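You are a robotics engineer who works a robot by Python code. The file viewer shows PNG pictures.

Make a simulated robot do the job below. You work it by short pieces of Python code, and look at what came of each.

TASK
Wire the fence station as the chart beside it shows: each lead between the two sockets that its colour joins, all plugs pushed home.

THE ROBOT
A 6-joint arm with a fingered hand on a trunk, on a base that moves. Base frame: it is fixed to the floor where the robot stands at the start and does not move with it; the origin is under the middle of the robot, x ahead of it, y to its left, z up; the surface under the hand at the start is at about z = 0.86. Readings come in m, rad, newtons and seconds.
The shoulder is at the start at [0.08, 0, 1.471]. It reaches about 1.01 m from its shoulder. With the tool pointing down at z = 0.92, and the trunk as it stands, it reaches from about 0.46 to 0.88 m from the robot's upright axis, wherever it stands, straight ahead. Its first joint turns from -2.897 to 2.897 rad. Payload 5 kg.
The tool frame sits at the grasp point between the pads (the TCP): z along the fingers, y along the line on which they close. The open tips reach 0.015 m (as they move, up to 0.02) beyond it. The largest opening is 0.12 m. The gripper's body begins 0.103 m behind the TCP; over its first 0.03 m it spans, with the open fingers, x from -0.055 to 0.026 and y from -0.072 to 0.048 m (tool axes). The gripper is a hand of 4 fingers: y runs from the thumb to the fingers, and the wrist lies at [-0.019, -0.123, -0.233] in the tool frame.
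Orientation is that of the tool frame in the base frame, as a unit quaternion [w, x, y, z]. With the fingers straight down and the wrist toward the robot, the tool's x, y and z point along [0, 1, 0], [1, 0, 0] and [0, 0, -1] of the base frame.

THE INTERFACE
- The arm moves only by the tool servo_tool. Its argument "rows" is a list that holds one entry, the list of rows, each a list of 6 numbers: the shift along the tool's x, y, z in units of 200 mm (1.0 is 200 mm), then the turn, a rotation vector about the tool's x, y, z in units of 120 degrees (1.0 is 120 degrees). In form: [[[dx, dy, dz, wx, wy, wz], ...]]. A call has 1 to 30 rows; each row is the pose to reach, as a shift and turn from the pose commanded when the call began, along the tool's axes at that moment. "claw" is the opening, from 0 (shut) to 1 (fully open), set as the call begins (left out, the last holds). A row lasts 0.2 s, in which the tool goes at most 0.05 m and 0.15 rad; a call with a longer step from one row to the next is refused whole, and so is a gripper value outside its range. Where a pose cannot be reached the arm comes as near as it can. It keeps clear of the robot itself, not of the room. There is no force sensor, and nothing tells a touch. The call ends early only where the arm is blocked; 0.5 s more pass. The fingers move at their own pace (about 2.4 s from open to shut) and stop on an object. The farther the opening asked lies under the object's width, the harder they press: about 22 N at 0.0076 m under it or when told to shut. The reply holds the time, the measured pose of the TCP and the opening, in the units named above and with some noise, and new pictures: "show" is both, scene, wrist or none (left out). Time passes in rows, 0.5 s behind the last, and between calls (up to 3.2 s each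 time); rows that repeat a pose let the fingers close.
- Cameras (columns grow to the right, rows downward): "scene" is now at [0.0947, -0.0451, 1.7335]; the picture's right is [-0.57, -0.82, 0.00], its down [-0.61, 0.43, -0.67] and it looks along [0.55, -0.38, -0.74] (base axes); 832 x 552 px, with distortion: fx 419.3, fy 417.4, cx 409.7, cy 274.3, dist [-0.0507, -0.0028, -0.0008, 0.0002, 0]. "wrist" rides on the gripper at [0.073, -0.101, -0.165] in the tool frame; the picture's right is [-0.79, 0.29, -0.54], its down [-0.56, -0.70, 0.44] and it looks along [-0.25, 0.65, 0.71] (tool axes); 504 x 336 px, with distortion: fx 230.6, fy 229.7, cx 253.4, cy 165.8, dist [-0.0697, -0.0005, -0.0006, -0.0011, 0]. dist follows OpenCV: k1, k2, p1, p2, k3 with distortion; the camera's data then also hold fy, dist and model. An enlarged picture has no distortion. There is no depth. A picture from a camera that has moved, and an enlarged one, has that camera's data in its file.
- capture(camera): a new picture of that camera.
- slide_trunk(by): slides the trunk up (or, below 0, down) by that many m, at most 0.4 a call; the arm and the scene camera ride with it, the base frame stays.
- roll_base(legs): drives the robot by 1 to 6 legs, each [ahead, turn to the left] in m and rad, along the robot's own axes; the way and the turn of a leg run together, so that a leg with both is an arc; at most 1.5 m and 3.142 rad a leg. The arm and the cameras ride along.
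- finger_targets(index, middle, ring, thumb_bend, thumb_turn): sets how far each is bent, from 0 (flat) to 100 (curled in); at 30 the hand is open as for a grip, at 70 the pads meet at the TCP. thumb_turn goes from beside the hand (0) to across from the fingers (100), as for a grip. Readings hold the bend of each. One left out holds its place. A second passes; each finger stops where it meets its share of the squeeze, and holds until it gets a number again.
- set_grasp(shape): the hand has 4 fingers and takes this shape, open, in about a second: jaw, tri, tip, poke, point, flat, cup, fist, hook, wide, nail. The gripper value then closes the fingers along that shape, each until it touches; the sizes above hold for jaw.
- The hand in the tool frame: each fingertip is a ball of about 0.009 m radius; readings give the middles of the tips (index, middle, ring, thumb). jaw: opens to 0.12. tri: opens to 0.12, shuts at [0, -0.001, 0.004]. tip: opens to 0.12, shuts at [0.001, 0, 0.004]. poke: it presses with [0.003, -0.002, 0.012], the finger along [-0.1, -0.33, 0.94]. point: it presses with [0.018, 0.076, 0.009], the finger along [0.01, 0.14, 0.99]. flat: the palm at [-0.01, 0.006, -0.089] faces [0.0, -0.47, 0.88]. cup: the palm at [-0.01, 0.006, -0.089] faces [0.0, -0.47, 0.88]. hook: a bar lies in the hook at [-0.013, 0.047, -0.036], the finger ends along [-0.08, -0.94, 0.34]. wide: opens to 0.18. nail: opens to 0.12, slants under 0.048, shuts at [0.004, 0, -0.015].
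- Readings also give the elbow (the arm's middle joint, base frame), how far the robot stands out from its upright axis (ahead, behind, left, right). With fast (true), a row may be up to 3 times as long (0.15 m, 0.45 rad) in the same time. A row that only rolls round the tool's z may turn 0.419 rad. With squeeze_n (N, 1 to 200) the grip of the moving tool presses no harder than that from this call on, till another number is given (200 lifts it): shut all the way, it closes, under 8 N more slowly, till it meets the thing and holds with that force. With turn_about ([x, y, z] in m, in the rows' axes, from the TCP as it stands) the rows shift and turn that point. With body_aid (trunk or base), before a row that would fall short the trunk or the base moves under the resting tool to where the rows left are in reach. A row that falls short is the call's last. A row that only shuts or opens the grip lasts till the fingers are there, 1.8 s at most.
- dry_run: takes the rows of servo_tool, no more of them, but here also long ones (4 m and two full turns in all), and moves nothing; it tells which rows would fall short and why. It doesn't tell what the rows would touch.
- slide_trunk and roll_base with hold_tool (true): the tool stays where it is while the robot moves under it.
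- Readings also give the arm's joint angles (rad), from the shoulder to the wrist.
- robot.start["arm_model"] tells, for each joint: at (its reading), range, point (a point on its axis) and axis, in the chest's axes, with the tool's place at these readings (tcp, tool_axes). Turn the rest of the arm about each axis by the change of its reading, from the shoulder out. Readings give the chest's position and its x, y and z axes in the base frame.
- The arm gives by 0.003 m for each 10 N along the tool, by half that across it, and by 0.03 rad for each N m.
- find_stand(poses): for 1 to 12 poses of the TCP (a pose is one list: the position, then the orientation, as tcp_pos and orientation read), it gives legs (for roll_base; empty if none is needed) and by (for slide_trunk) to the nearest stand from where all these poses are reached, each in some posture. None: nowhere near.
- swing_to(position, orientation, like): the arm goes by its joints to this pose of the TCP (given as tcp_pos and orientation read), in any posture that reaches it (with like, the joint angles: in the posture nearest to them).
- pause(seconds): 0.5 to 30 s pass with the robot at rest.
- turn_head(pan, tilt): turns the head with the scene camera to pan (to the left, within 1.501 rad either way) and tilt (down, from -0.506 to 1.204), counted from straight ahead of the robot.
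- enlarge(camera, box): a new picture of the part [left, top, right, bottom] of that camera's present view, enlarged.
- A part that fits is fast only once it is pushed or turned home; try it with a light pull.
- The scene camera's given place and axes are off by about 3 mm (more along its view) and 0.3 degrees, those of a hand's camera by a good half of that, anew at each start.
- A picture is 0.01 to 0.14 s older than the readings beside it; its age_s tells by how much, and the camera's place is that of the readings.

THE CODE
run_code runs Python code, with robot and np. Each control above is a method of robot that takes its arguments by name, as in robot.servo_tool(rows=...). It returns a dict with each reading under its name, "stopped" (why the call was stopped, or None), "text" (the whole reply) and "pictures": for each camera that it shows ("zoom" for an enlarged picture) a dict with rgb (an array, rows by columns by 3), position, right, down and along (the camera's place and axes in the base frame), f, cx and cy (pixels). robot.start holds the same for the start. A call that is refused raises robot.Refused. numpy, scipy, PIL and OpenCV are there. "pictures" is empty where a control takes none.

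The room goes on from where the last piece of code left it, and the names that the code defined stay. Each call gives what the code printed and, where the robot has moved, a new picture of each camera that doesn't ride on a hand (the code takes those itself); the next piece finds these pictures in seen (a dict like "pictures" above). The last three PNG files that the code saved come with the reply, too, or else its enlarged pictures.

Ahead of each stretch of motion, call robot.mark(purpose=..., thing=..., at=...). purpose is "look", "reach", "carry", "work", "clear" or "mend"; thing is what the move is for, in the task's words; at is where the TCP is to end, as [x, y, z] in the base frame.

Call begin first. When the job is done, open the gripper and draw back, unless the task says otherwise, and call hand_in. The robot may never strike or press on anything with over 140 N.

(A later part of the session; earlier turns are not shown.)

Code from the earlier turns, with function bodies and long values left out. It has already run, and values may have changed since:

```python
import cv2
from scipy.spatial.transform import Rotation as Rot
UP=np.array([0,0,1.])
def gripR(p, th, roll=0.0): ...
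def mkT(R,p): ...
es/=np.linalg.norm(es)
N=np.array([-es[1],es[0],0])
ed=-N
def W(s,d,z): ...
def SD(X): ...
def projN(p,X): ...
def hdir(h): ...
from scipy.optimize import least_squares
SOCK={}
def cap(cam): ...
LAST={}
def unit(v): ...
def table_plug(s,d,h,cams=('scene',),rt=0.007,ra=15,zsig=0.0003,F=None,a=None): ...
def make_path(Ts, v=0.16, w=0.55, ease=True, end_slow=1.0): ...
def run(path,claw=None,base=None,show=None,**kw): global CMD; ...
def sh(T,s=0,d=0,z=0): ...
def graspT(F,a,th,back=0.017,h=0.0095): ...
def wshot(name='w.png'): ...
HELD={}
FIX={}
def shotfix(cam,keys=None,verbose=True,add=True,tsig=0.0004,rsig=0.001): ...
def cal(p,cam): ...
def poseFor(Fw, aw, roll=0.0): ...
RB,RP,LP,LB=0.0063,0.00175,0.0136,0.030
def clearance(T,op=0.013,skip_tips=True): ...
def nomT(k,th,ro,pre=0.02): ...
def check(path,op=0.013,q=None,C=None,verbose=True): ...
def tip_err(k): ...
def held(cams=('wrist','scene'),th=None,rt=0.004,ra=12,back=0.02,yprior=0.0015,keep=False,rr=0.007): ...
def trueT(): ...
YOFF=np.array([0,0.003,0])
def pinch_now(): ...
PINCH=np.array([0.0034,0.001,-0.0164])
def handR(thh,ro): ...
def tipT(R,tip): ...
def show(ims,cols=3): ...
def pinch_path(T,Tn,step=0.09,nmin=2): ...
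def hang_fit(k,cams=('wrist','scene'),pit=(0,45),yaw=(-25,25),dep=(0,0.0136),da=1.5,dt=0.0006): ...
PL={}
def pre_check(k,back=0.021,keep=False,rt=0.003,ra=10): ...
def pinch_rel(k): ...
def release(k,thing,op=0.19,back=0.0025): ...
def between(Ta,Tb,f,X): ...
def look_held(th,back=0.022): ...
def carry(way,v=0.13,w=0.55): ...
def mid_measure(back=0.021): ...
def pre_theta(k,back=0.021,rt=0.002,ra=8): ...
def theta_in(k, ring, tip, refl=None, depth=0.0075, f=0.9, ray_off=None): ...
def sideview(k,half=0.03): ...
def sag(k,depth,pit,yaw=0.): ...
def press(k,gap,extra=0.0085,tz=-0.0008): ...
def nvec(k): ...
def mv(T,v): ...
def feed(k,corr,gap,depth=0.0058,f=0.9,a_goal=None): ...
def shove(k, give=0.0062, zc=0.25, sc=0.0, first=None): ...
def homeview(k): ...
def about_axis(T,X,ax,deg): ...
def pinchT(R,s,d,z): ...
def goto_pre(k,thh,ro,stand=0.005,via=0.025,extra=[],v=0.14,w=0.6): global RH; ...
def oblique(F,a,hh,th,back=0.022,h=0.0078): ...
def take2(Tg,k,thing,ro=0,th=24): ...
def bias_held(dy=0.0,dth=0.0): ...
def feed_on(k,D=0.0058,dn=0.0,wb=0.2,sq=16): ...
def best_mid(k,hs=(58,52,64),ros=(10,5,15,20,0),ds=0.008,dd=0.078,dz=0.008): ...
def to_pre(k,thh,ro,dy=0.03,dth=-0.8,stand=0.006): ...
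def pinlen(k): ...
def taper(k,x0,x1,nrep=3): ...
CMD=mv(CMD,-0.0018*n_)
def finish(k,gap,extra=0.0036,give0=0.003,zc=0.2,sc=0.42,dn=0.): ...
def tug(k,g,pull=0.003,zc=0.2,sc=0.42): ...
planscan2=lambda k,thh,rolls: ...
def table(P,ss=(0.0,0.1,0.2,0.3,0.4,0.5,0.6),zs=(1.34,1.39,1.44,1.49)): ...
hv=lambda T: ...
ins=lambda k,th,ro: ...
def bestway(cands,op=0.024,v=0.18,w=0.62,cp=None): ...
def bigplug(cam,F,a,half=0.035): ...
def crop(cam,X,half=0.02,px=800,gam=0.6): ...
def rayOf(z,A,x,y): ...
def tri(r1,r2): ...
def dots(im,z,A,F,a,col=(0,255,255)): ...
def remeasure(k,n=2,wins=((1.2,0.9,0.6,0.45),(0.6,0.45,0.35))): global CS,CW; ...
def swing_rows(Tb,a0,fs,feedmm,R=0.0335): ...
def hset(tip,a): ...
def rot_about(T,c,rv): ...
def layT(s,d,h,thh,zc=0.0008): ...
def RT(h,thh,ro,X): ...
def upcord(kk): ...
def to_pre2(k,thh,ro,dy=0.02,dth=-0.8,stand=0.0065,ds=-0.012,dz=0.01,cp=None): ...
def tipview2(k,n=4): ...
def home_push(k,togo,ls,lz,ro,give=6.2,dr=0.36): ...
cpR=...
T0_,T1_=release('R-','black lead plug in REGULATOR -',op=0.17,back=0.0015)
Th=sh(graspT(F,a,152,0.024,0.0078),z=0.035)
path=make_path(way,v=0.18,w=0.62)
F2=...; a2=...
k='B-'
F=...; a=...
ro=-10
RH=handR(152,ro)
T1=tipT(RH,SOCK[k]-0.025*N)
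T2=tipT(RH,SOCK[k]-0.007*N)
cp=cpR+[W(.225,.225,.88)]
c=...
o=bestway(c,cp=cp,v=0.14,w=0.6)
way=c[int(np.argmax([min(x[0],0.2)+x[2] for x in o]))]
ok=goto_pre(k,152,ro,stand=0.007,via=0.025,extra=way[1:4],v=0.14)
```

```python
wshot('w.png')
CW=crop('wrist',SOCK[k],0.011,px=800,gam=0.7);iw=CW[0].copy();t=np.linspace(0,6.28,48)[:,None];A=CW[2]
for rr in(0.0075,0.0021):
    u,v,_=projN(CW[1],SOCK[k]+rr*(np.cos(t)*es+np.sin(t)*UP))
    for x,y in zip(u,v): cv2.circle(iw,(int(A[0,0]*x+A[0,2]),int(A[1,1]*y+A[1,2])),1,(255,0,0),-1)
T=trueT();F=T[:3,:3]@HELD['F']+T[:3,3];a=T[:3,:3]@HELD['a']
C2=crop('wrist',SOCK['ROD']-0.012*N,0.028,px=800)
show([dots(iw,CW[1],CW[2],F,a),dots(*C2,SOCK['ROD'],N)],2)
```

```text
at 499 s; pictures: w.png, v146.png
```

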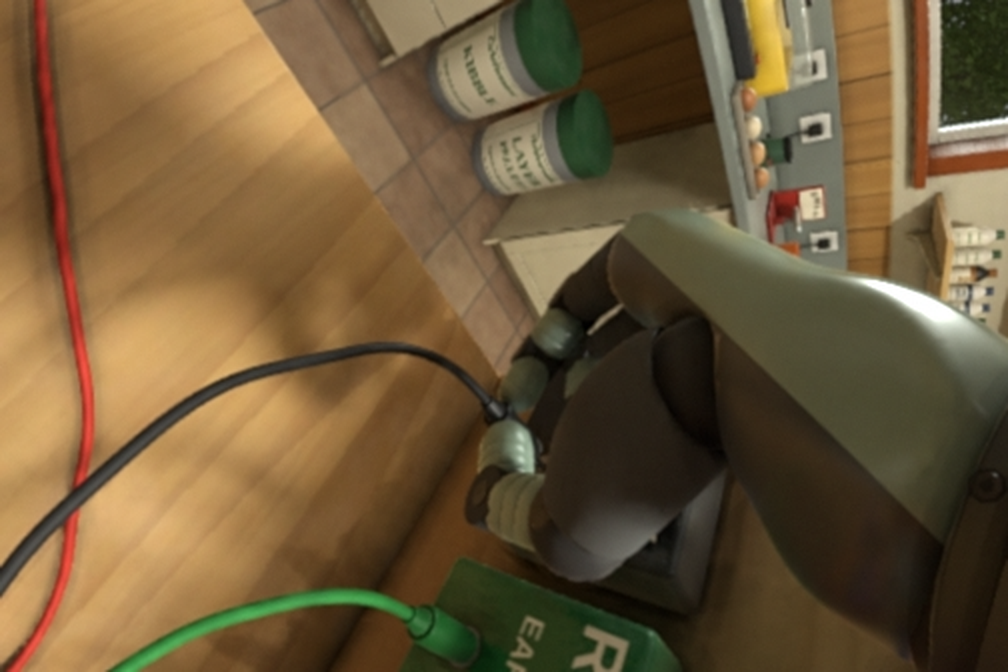

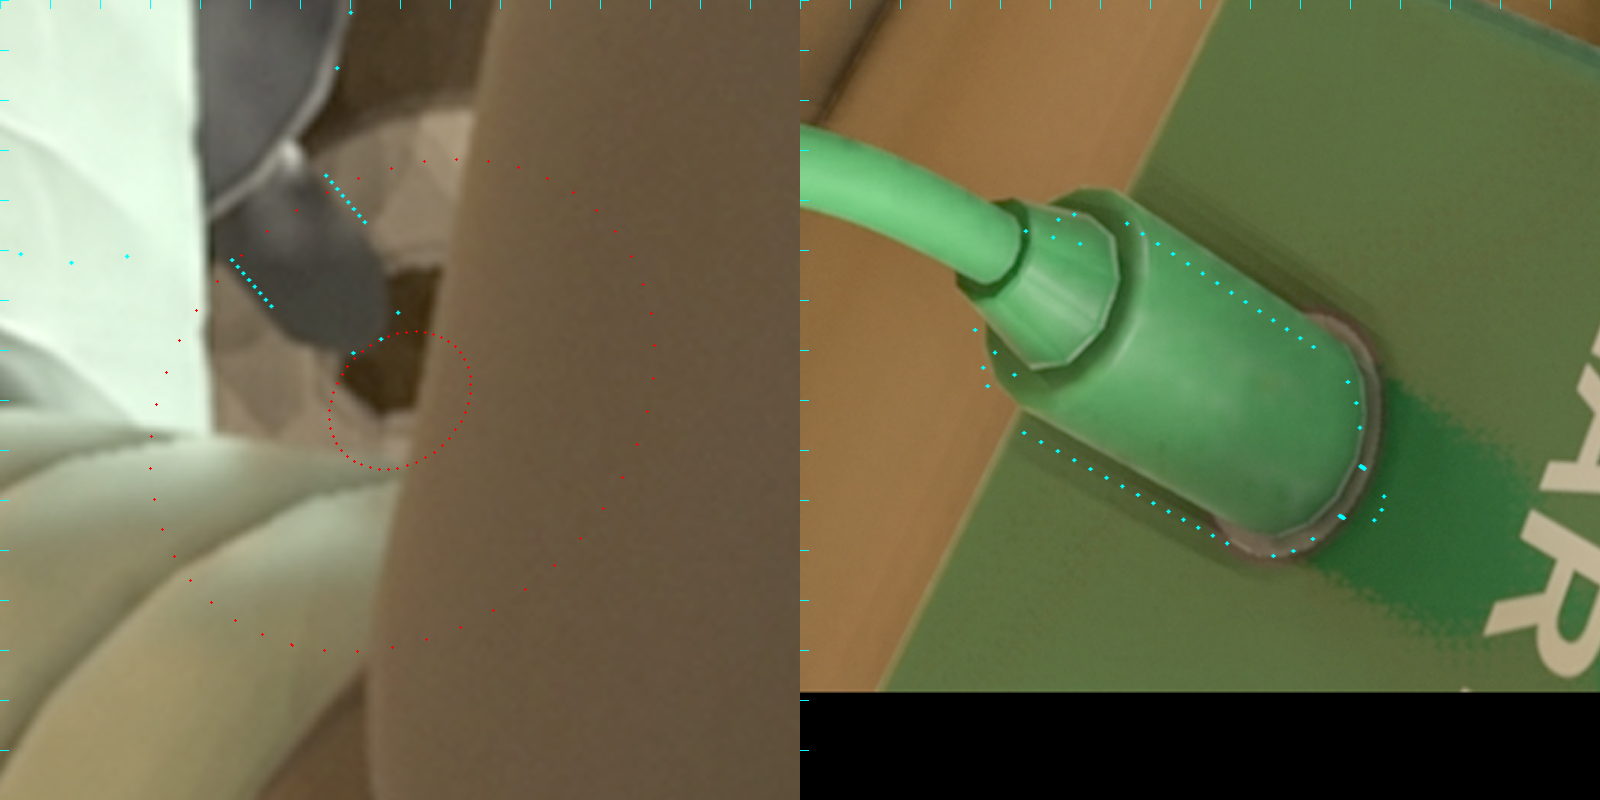

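```python
def manualfix(obs,cam='wrist'):
    # obs: (world point, crop, x, y) with crops made under the present fix
    P=cal(cap(cam),cam);R=np.column_stack([P['right'],P['down'],P['along']]);rs=[(X,rayOf(c[1],c[2],x,y)) for X,c,x,y in obs]
    def res(t):
        out=[]
        for X,(c0,r) in rs: v=X-(c0+t*1e-3);out+=list((v-r*(v@r))/0.00015)
        return np.r_[out,t/1.2]
    t=least_squares(res,np.zeros(3)).x;old=FIX[cam][1] if cam in FIX and FIX[cam][0]==LAST['time'] else np.zeros(6)
    FIX[cam]=(LAST['time'],old+np.r_[0,0,0,R.T@t*1e-3]);print(' camera moved (s,d,z)',np.round([t@es,t@ed,t[2]],2))
manualfix([(SOCK[k],CW,408,341),(SOCK['ROD']-0.012*N,C2,408,376)])
e=tip_err(k)
```

```text
camera moved (s,d,z) [ 1.44 -0.49  0.04]
 tip - socket (s,d,z) mm [2.13 5.26 1.98] axis: right -1.3 up 2.7 deg
at 499 s; pictures: none, as the robot has not moved
```

```python
ok=feed(k,-(e[0]+0.0001)*es-(e[2]+0.0001)*UP,e[1],depth=0.0026,f=0.7)
def phiview(k,half=0.024):
    T=trueT();F=T[:3,:3]@HELD['F']+T[:3,3];a=T[:3,:3]@HELD['a']
    c=crop('wrist',F-0.008*a,half,px=800,gam=0.7);c2=crop('wrist',SOCK[k],0.011,px=800,gam=0.7);im=c2[0].copy();t=np.linspace(0,6.28,48)[:,None];A=c2[2]
    for rr in(0.0075,0.0021):
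        u,v,_=projN(c2[1],SOCK[k]+rr*(np.cos(t)*es+np.sin(t)*UP))
        for x,y in zip(u,v): cv2.circle(im,(int(A[0,0]*x+A[0,2]),int(A[1,1]*y+A[1,2])),1,(255,0,0),-1)
    show([dots(*c,F,a),im],2);return c,c2
_=phiview(k);tip_err(k)
```

```text
rows 5 ik err 0.0000 margin 0.71 elbow 0.86 step 0.03 forearm 0.259 q [-1.64  0.83  0.86  0.48 -1.28 -1.73] {'table': (0.1052, 2, 1), 'board': (0.0508, 7, 4), 'box': (0.0048, 7, 4), 'plug': (0.0326, 11, 4)}
t 499.8 stop None tcp [0.096  0.0796 0.9628] open 0.0057 q [-1.635, 0.829, 0.0, 0.857, 0.48, -1.272, -1.733]
  off cmd (s,d,z mm) [-0.9  1.6 -0.4] rot mrad [-1.8 -4.7 -0.8] tips [0.0043, 0.0123, -0.0142] [0.0037, -0.015, -0.0161] bend [74.0, 100.0, 100.0, 48.0, 100.0]
 tip - socket (s,d,z) mm [-1.23 -1.52 -1.34] axis: right -0.3 up 0.8 deg
at 500 s; pictures: scene, v147.png
```

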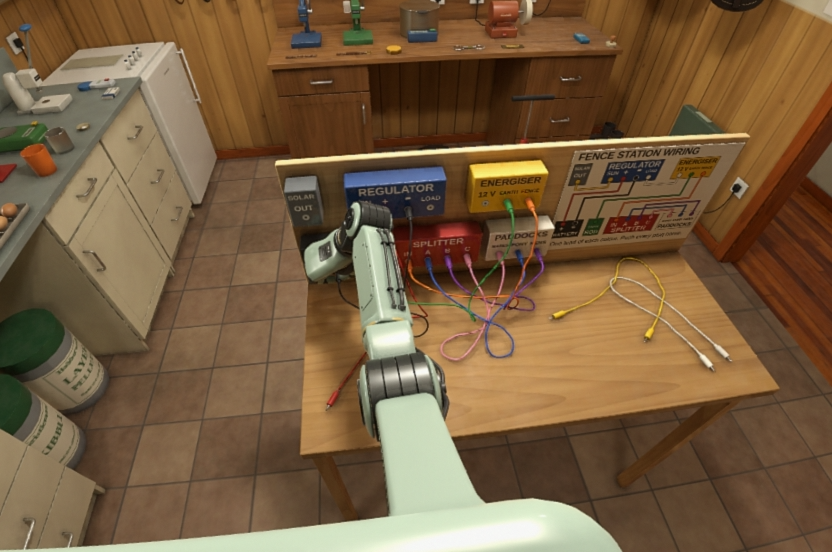

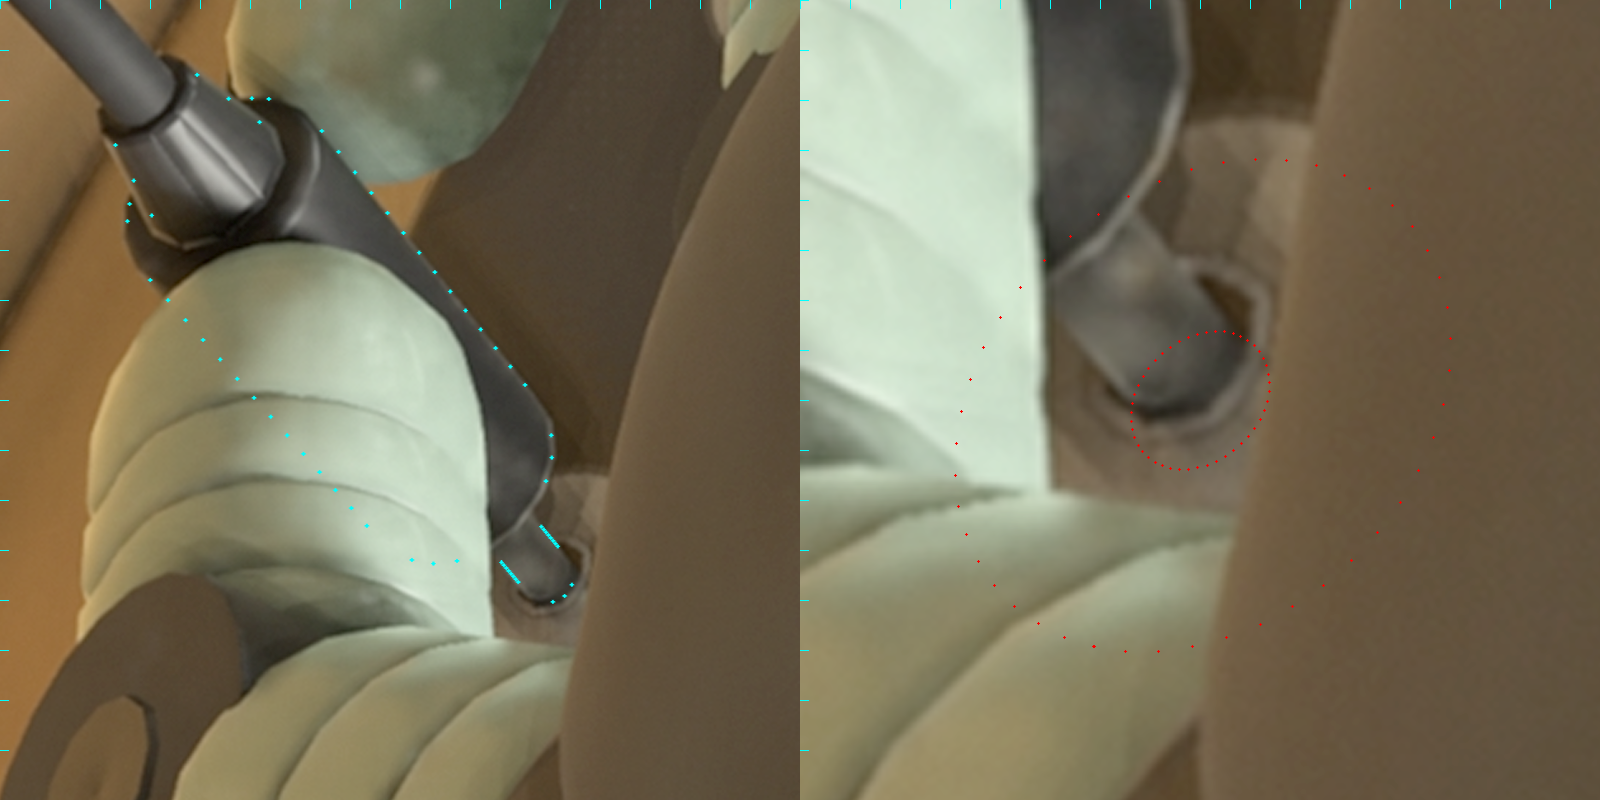

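```python
print(clearance(trueT(),0.008))
Tb=CMD;T=trueT();tipw=T[:3,:3]@(HELD['F']+LP*HELD['a'])+Tb[:3,3];rv=Rot.from_matrix(gripR(N,150,ro)@gripR(N,152,ro).T).as_rotvec()
r=run([sh(Tb,z=0.0002)]+[sh(rot_about(Tb,tipw,rv*f),d=-0.006*f,z=0.0005,s=0.0002) for f in(0.25,0.5,0.75,1)],base=CMD,claw=0,squeeze_n=16);print(pinch_now())
F,a,ims=held(('wrist',),rt=0.003,ra=6,back=0.024,keep=False);tip_err(k);print(clearance(trueT(),0.008))
c,c2=phiview(k)
```

```text
{'table': (0.1045, 2), 'board': (0.0505, 7), 'box': (0.0045, 7), 'plug': (0.031, 11)}
t 501.2 stop None tcp [0.0965 0.0743 0.9635] open 0.0057 q [-1.635, 0.824, 0.0, 0.86, 0.485, -1.248, -1.763]
  off cmd (s,d,z mm) [-0.7  2.5  0.8] rot mrad [-0.4 -4.3 -9.6] tips [0.005, 0.011, -0.0154] [0.0039, -0.0155, -0.0161] bend [74.0, 100.0, 100.0, 48.0, 100.0]
(array([ 0.0044,  0.0007, -0.0158]), array([0.0415, 0.9988, 0.0264]), np.float64(0.026532056083160987))
 held tip [-26.9   2.6   6.5] a [-0.885  0.031  0.465] theta 152.3 front 24.6 off axis [2.4 0.7 4.5] a.y 0.007 tips 26.5 ['10:-0.00 0:0.00 6:0.02 3:-0.02 2:-0.01 0:0.00']
 tip - socket (s,d,z) mm [-0.64 -4.41 -1.57] axis: right -1.6 up 0.3 deg
{'table': (0.1036, 2), 'board': (0.0478, 7), 'box': (0.0018, 7), 'plug': (0.0293, 11)}
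at 501 s; pictures: scene, v148.png
```

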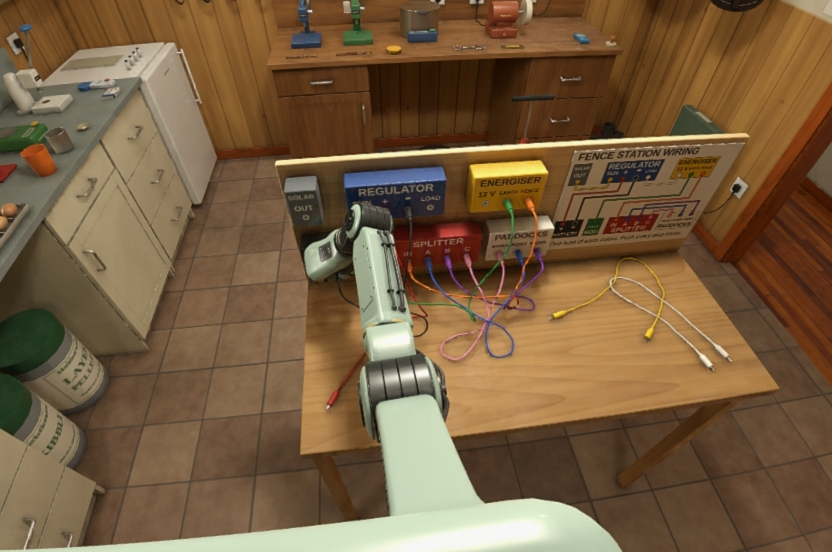

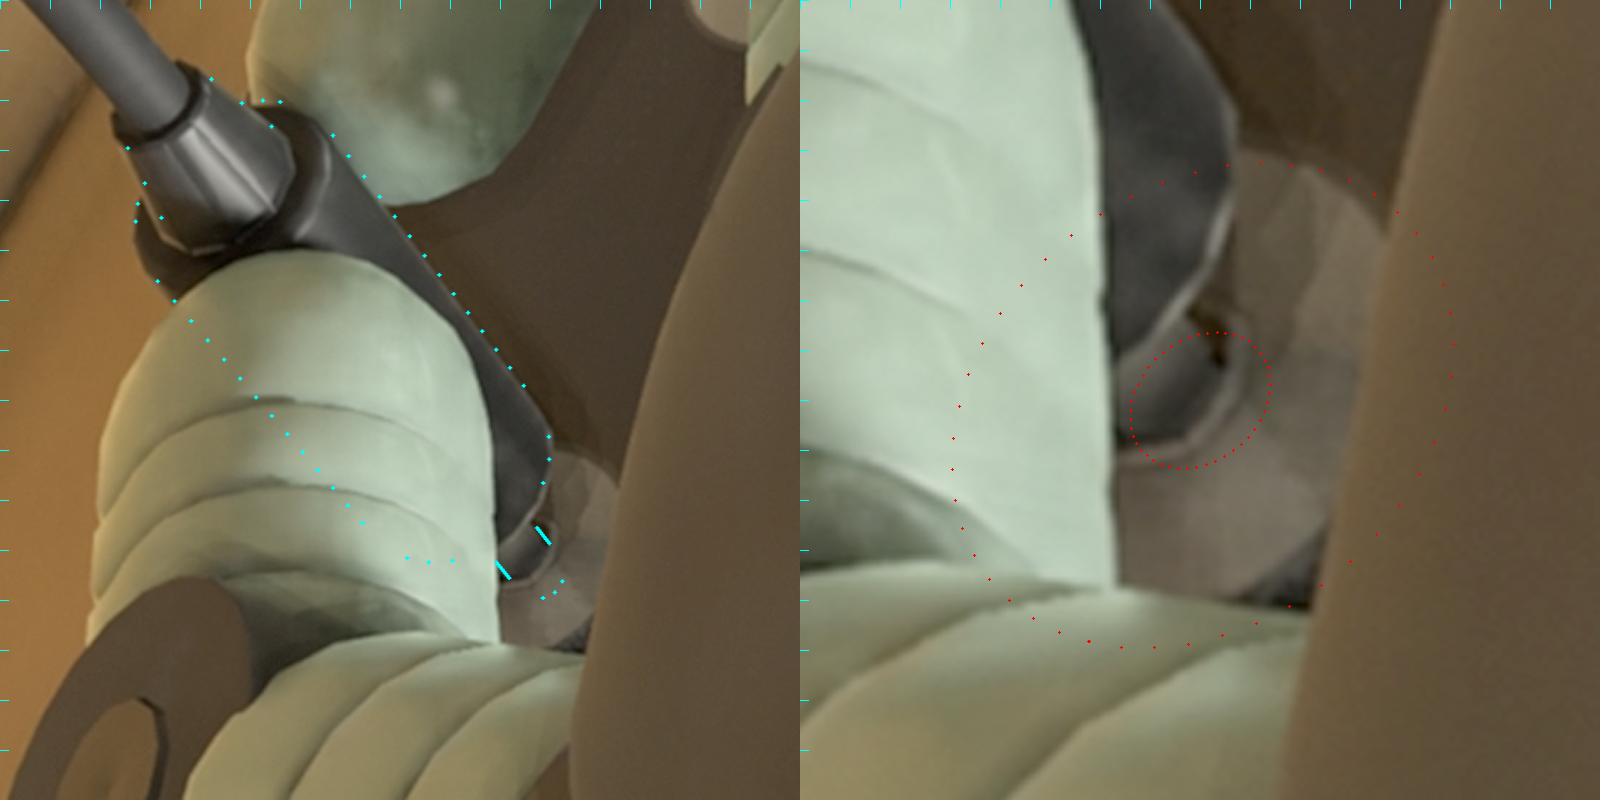

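```python
manualfix([(SOCK[k],c2,362,372)])
def axis_depth(k):
    T=trueT();F=T[:3,:3]@HELD['F']+T[:3,3];a=T[:3,:3]@HELD['a'];r=unit(F-cal(cap('wrist'),'wrist')['position'])
    x,res_,_,_=np.linalg.lstsq(np.column_stack([r,a]),SOCK[k]-F,rcond=None);print(' range shift %.1f gap %.1f miss %.2f'%(x[0]*1e3,x[1]*1e3,np.sqrt(res_[0])*1e3));return x[1]
gap=axis_depth(k);tip_err(k);T=trueT();print(np.round((SD(T[:3,:3]@PINCH+T[:3,3])-SD(SOCK[k]))*1e3,1))
```

```text
camera moved (s,d,z) [ 0.19 -0.78  0.96]
 range shift -1.1 gap 9.2 miss 0.08
 tip - socket (s,d,z) mm [-0.45 -5.19 -0.61] axis: right -1.6 up 0.3 deg
[-0.1 32.4  5.4]
at 501 s; pictures: none, as the robot has not moved
```

```python
def regrip3(Fh,ah,thh,ro,back=0.0225,deep=0.0,op=0.18):
    R=gripR(N,thh,ro);w=unit(R[:,2]-ah*(R[:,2]@ah));Tn=mkT(R,Fh-back*ah+deep*w-R@PINCH)
    T=trueT();path=pinch_path(T,Tn);ok,q=check(path,0.021)
    if ok: run([T,T]+path,base=T,claw=op)
    print(' goal',np.round((SD(Tn[:3,:3]@PINCH+Tn[:3,3])-SD(SOCK[k]))*1e3,1));return Tn
robot.mark(purpose='work',thing='black lead plug into BATTERY -',at=nomT(k,135,ro,0.0225)[:3,3].tolist())
Fh,ah=sag(k,0.0044,5.5,1.0);Tn=regrip3(Fh,ah,135,ro,back=0.0232)
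print(np.round(pinch_rel(k)*1e3,1));shotfix('wrist',add=False,tsig=0.001)
T=trueT();HELD.update(F=T[:3,:3].T@(Fh-T[:3,3]),a=T[:3,:3].T@ah);c,c2=phiview(k,0.03)
```

```text
rows 4 ik err 0.0000 margin 0.80 elbow 0.92 step 0.07 forearm 0.217 q [-1.62  0.64  1.09  0.56 -1.07 -1.96] {'table': (0.0941, 2, 3), 'board': (0.0502, 7, 0), 'box': (0.0042, 7, 0), 'plug': (0.0192, 11, 3)}
t 503.7 stop None tcp [0.0972 0.0679 0.9583] open 0.0221 q [-1.628, 0.635, 0.0, 1.096, 0.555, -1.068, -1.95]
  off cmd (s,d,z mm) [-2.  -0.4 -0. ] rot mrad [-2.5  1.1  2.6] tips [0.004, 0.0198, -0.0141] [0.0025, -0.0201, -0.0163] bend [72.0, 93.0, 95.0, 48.0, 100.0]
 goal [ 0.6 32.2 -3.1]
[ 0.  30.4 -2.4]
 fix wrist [] [0. 0. 0. 0. 0. 0.] rms 0.00
at 504 s; pictures: scene, v149.png
```

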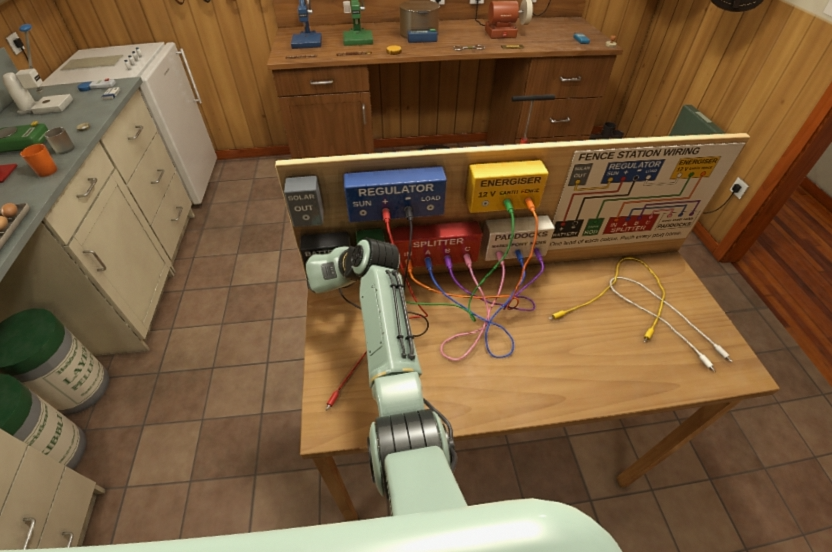

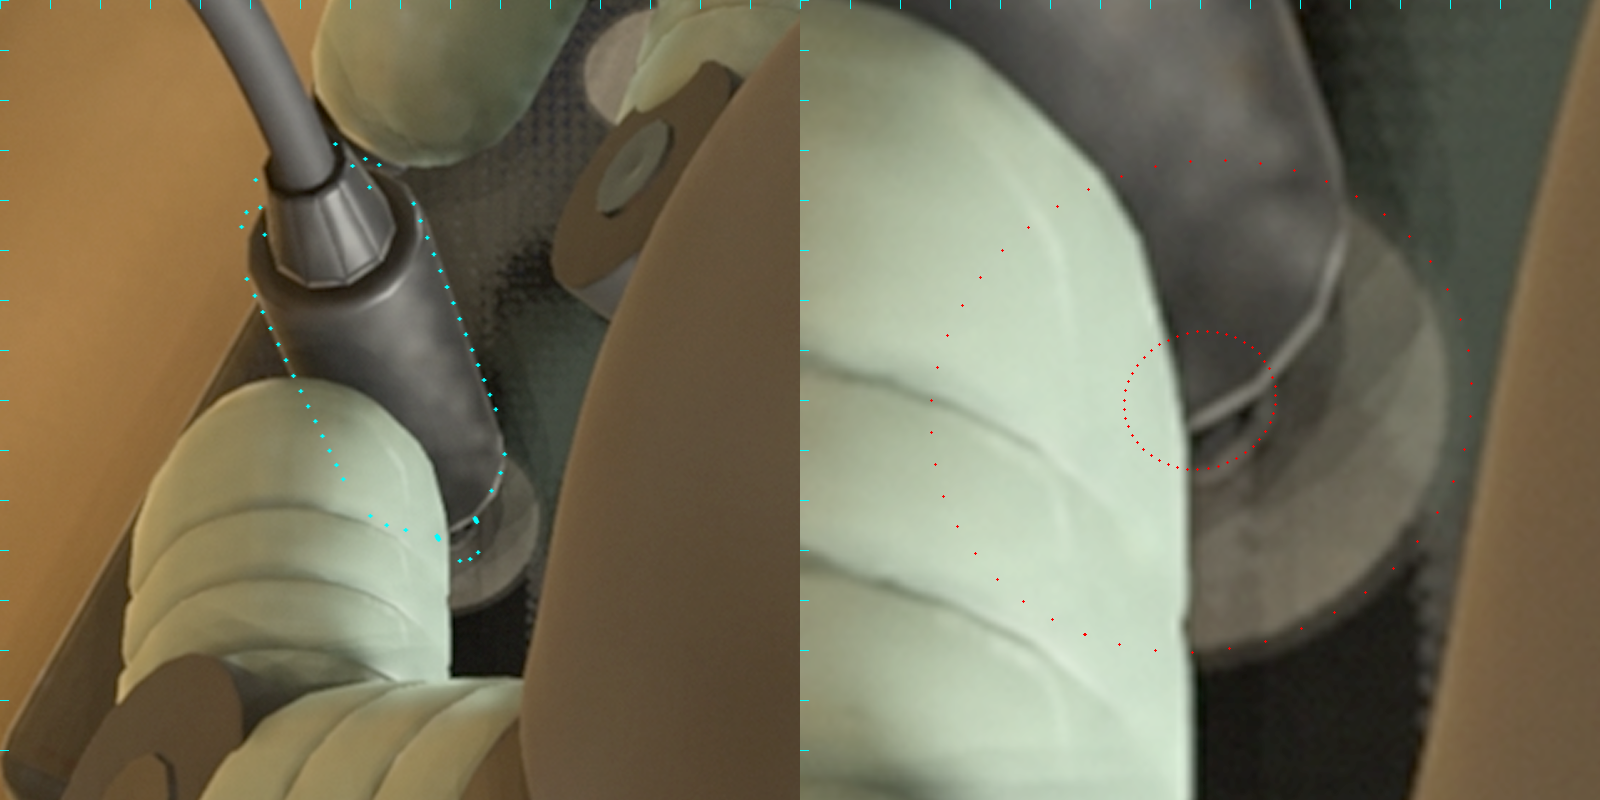

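```python
Tb=CMD
r=run([sh(Tb,s=0.001,d=0.0012,z=-0.0003)]*3,base=CMD,claw=0.0,squeeze_n=14)
print(pinch_now(),np.round(pinch_rel(k)*1e3,1))
T=trueT();HELD.update(F=T[:3,:3].T@(Fh-T[:3,3]),a=T[:3,:3].T@ah);c,c2=phiview(k,0.03)
```

```text
t 504.7 stop None tcp [0.0972 0.07   0.9569] open 0.0084 q [-1.627, 0.628, 0.0, 1.103, 0.557, -1.07, -1.95]
  off cmd (s,d,z mm) [-2.9  0.6 -1.1] rot mrad [-2.5  1.1  2.6] tips [0.0056, 0.011, -0.0138] [0.0018, -0.0181, -0.0161] bend [75.0, 93.0, 95.0, 48.0, 100.0]
(array([ 0.0037, -0.0006, -0.0149]), array([0.1291, 0.9886, 0.0781]), np.float64(0.029437051482782715)) [ 1.5 30.8 -4.2]
at 505 s; pictures: scene, v150.png
```

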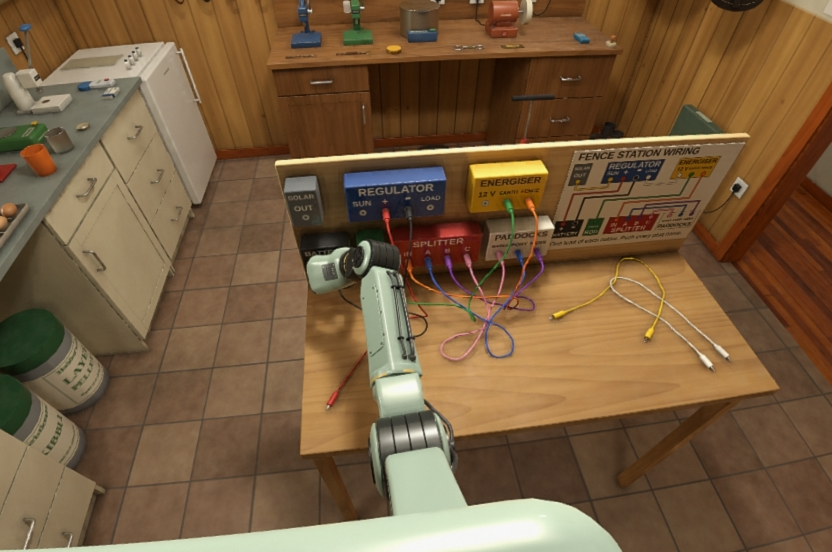

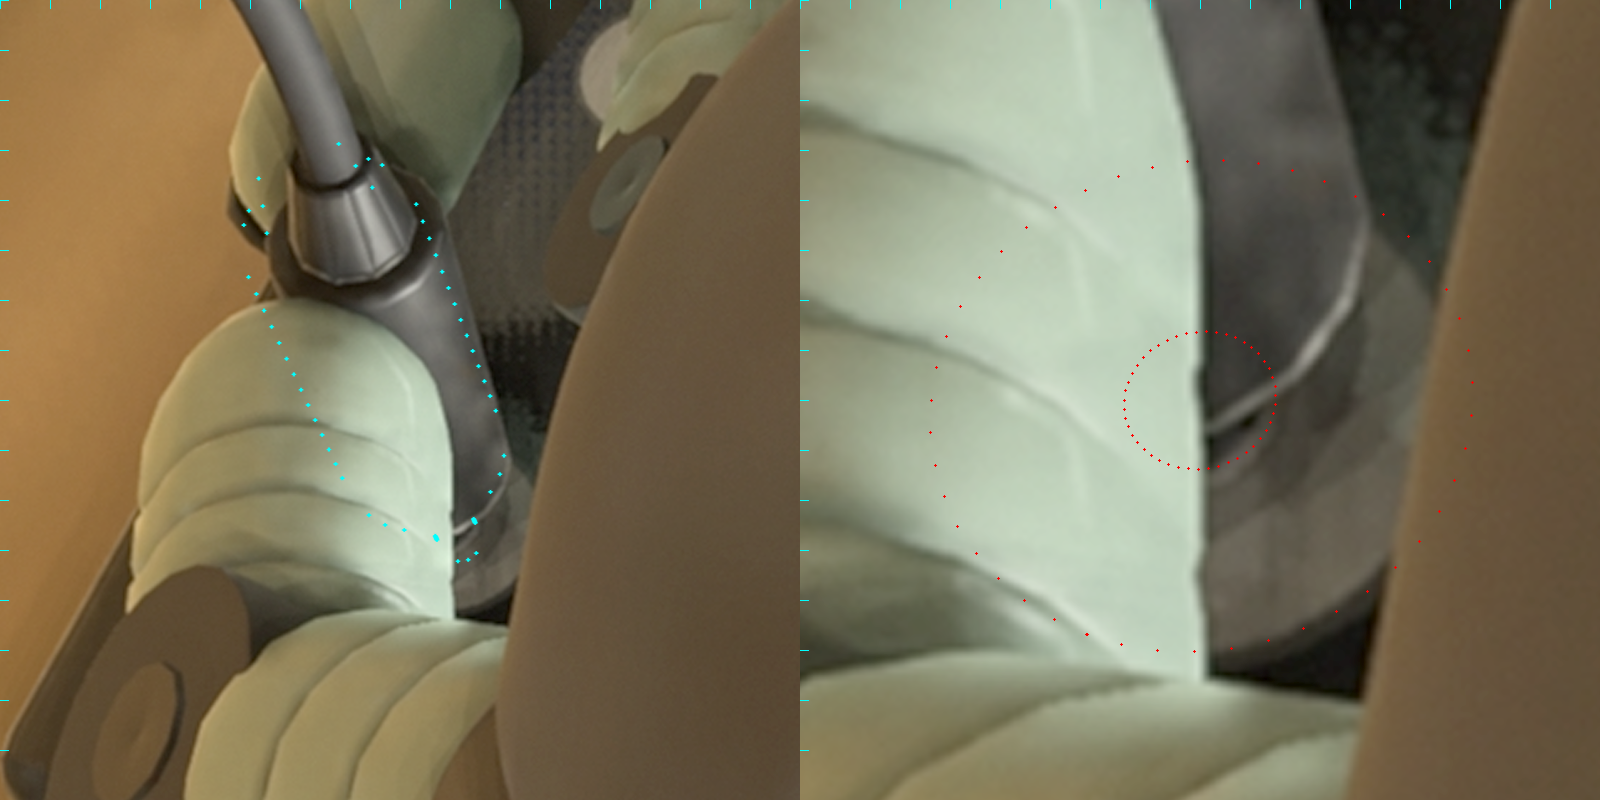

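```python
manualfix([(SOCK[k],c2,398,403)])
Fh,ah,dp=hang_fit(k,cams=('wrist',),pit=(-2,8),yaw=(-3,7),dep=(0.0035,0.0053),da=0.75,dt=0.0004)
off=SD(SOCK[k]-0.031*ah)-SD(SOCK[k]);print(np.round(off*1e3,1))
Tb=CMD
path=[sh(Tb,d=-0.006*x,s=-off[0]*f,z=-off[2]*f) for x,f in((0.1,0.45),(0.35,0.85),(0.68,1),(1,1))]
if abs(off[0])<0.003 and abs(off[2])<0.004:
    run(path,base=CMD);print(pinch_now()[2],np.round(pinch_rel(k)*1e3,1))
    T=trueT();HELD.update(F=T[:3,:3].T@(SOCK[k]-0.006*N-T[:3,3]),a=T[:3,:3].T@N);c,c2=phiview(k,0.03)
```

```text
camera moved (s,d,z) [-0.09  0.03  0.03]
[(14.838, 0.25, 3.75, 0.0047), (14.7278, 0.25, 3.75, 0.0043), (14.717, 1.0, 3.0, 0.0051), (14.2567, -0.5, 4.5, 0.0051), (14.2331, -1.25, 6.0, 0.0039)]
[ 2.  30.9 -0.1]
t 506.4 stop None tcp [0.0962 0.067  0.9569] open 0.0071 q [-1.63, 0.644, 0.0, 1.073, 0.559, -1.058, -1.957]
  off cmd (s,d,z mm) [-1.9  3.5 -1.2] rot mrad [-2.5  1.1  2.6] tips [0.0063, 0.0099, -0.0152] [0.0034, -0.0157, -0.0172] bend [75.0, 100.0, 100.0, 48.0, 100.0]
0.025841246099985192 [-0.8 29.5 -4. ]
at 506 s; pictures: scene, v151.png
```

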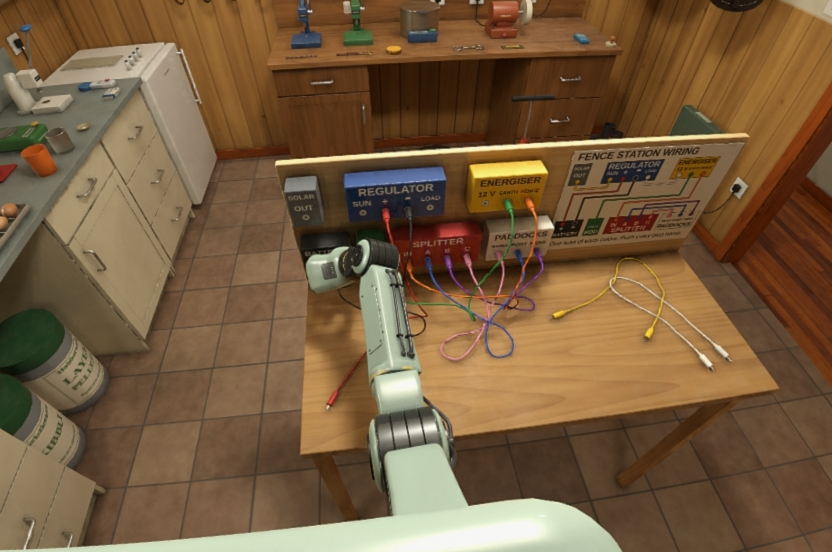

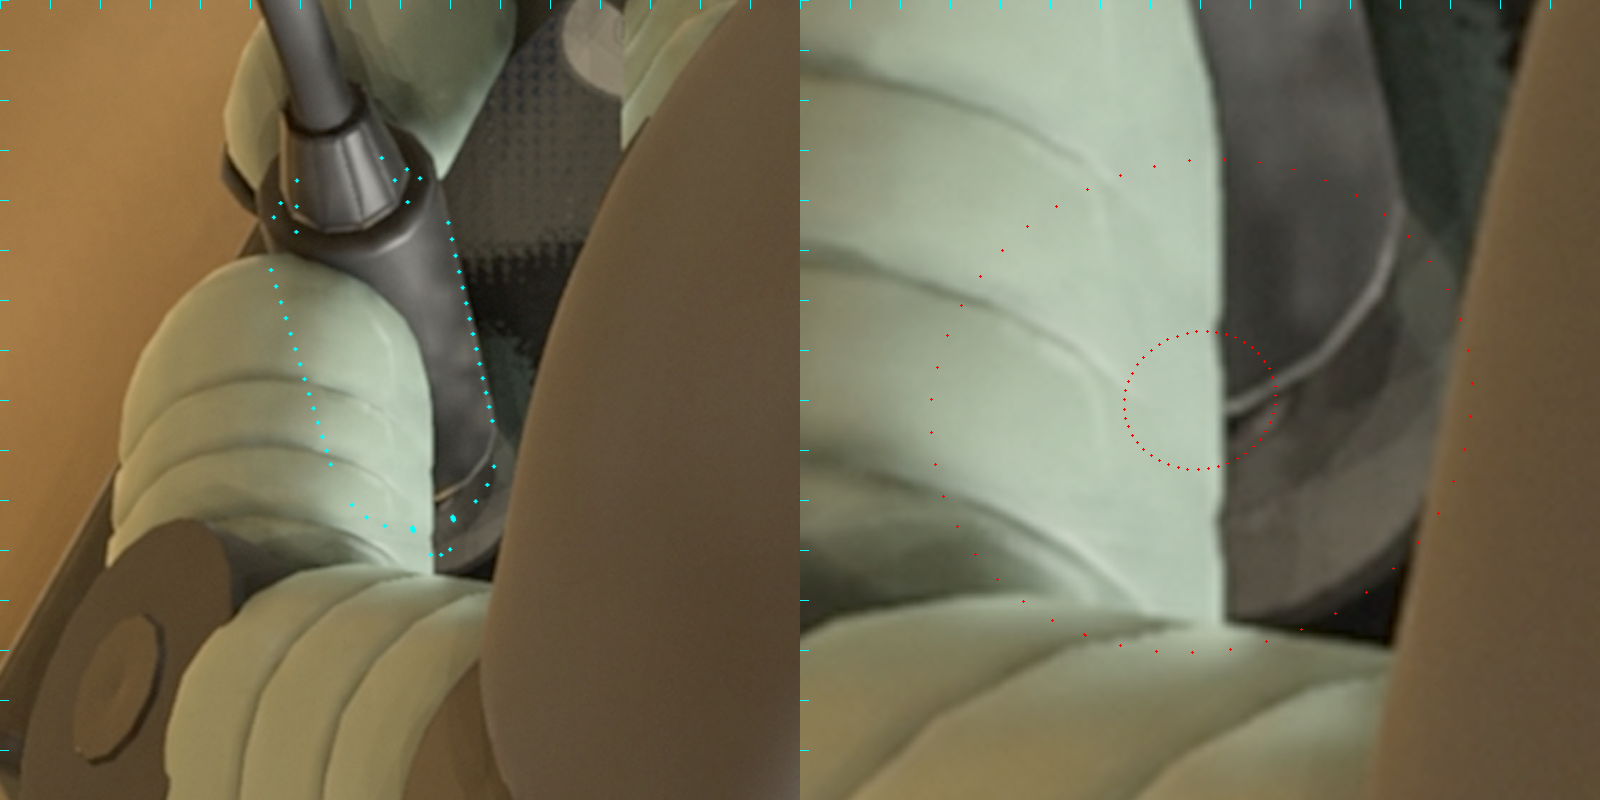

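```python
manualfix([(SOCK[k],c2,416,375)])
Fh,ah,dp=hang_fit(k,cams=('wrist',),pit=(-4,6),yaw=(-5,5),dep=(0.0035,0.008),da=0.75,dt=0.0004)
T=trueT();print(np.round((SD(T[:3,:3]@PINCH+T[:3,3])-SD(SOCK[k]))*1e3,1),[np.round((SD(T[:3,:3]@(np.array(t)+YOFF)+T[:3,3])-SD(SOCK[k]))*1e3,1) for t in (LAST['fingertips'][0],LAST['fingertips'][3])])
HELD.update(F=T[:3,:3].T@(Fh-T[:3,3]),a=T[:3,:3].T@ah);c,c2=phiview(k,0.024)
```

```text
camera moved (s,d,z) [ 0.72 -0.27 -0.2 ]
[(20.3255, -2.5, 4.75, 0.0079), (20.1366, 4.25, -5.0, 0.0075), (20.0639, -2.5, 4.75, 0.0071), (20.0124, -2.5, 4.75, 0.0075), (19.8683, -1.0, 2.5, 0.0079)]
[-0.1 29.2 -4.2] [array([-11.4,  30.4,  -9.1]), array([13.3, 29.8, -1.3])]
at 506 s; pictures: v152.png
```

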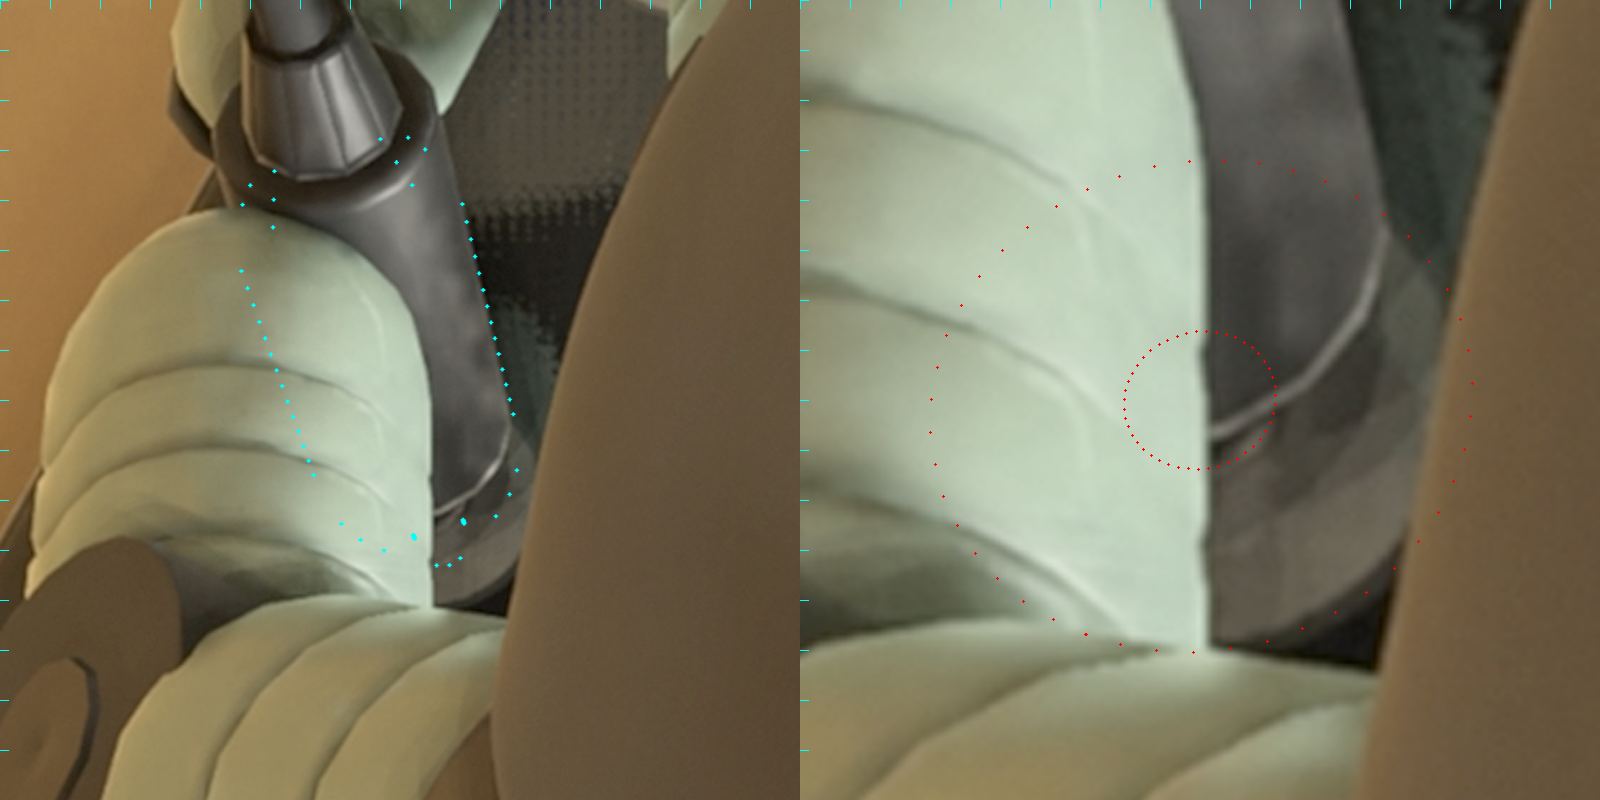

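```python
def lean(k,c,x,y,L):
    c0,r=rayOf(c[1],c[2],x,y);v=SOCK[k]-c0;b=v@r;X=c0+(b-np.sqrt(L*L-(v@v-b*b)))*r;print(' rear at',np.round((SD(X)-SD(SOCK[k]))*1e3,1));return unit(SOCK[k]-X)
for g in(0.0078,0.0084,0.009): ah=lean(k,c,326,128,0.030+g);lean(k,c,297,14,0.038+g)
ah=lean(k,c,326,128,0.0384);Fh=SOCK[k]-0.0084*ah
c=crop('wrist',Fh-0.016*ah,0.022,gam=0.6);show([dots(*c,Fh,ah)],1)
```

```text
rear at [-0.9 37.8 -1.1]
 rear at [-2.4 45.7 -2.3]
 rear at [-0.5 38.4 -0.8]
 rear at [-2.  46.3 -1.9]
 rear at [-0.1 39.  -0.6]
 rear at [-1.6 46.9 -1.6]
 rear at [-0.5 38.4 -0.8]
at 506 s; pictures: v153.png
```

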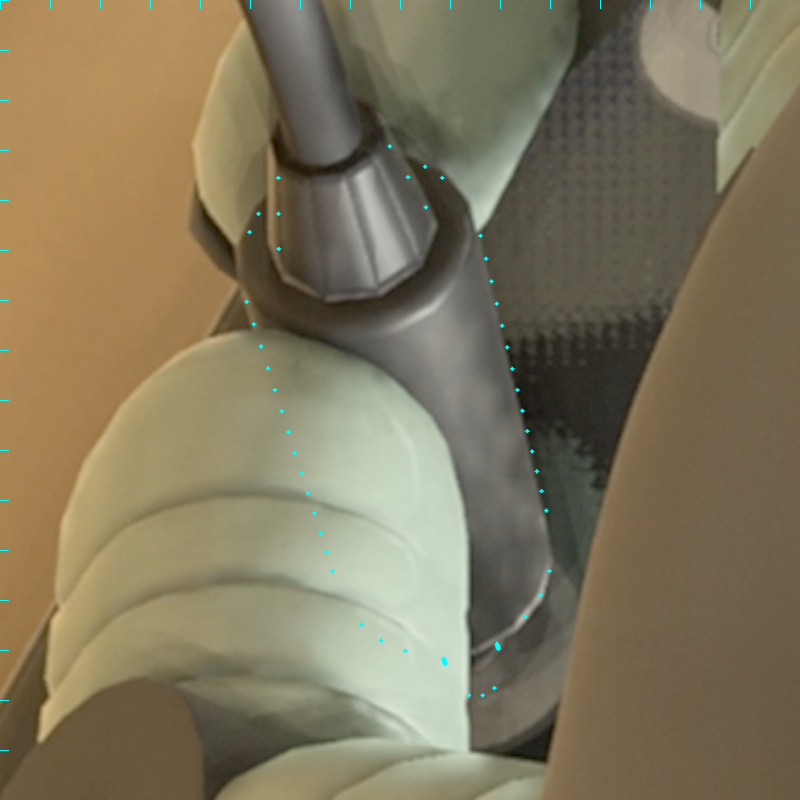

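```python
Tb=CMD
r=run([sh(Tb,d=0.002),sh(Tb,d=0.004,z=0.0015),sh(Tb,d=0.0048,z=0.0026,s=0.0003)],base=CMD,claw=0.14)
print(pinch_now(),np.round(pinch_rel(k)*1e3,1))
r=run([CMD]*3,base=CMD,claw=0.0,squeeze_n=14)
print(pinch_now(),np.round(pinch_rel(k)*1e3,1))
T=trueT();HELD.update(F=T[:3,:3].T@(Fh-T[:3,3]),a=T[:3,:3].T@ah);c,c2=phiview(k,0.028)
```

```text
t 507.4 stop None tcp [0.0951 0.0675 0.9603] open 0.0174 q [-1.63, 0.635, 0.0, 1.101, 0.553, -1.073, -1.944]
  off cmd (s,d,z mm) [-3.3 -0.7 -0.4] rot mrad [-2.5  1.1  2.6] tips [0.004, 0.0149, -0.0158] [0.0031, -0.0209, -0.017] bend [74.0, 100.0, 100.0, 48.0, 100.0]
(array([ 0.0036,  0.    , -0.0164]), array([0.0251, 0.9991, 0.0335]), np.float64(0.03583141080113927)) [-0.6 30.9 -0.4]
t 509.6 stop None tcp [0.096  0.0681 0.9597] open 0.0067 q [-1.63, 0.635, 0.0, 1.101, 0.553, -1.072, -1.944]
  off cmd (s,d,z mm) [-2.4 -0.1 -1. ] rot mrad [0.4 0.5 3.8] tips [0.0061, 0.0113, -0.015] [0.0037, -0.015, -0.0171] bend [75.0, 100.0, 100.0, 48.0, 100.0]
(array([ 0.0049,  0.0011, -0.0161]), array([0.0906, 0.9927, 0.0793]), np.float64(0.02649264048750143)) [-0.8 30.7 -0.6]
at 510 s; pictures: scene, v154.png
```

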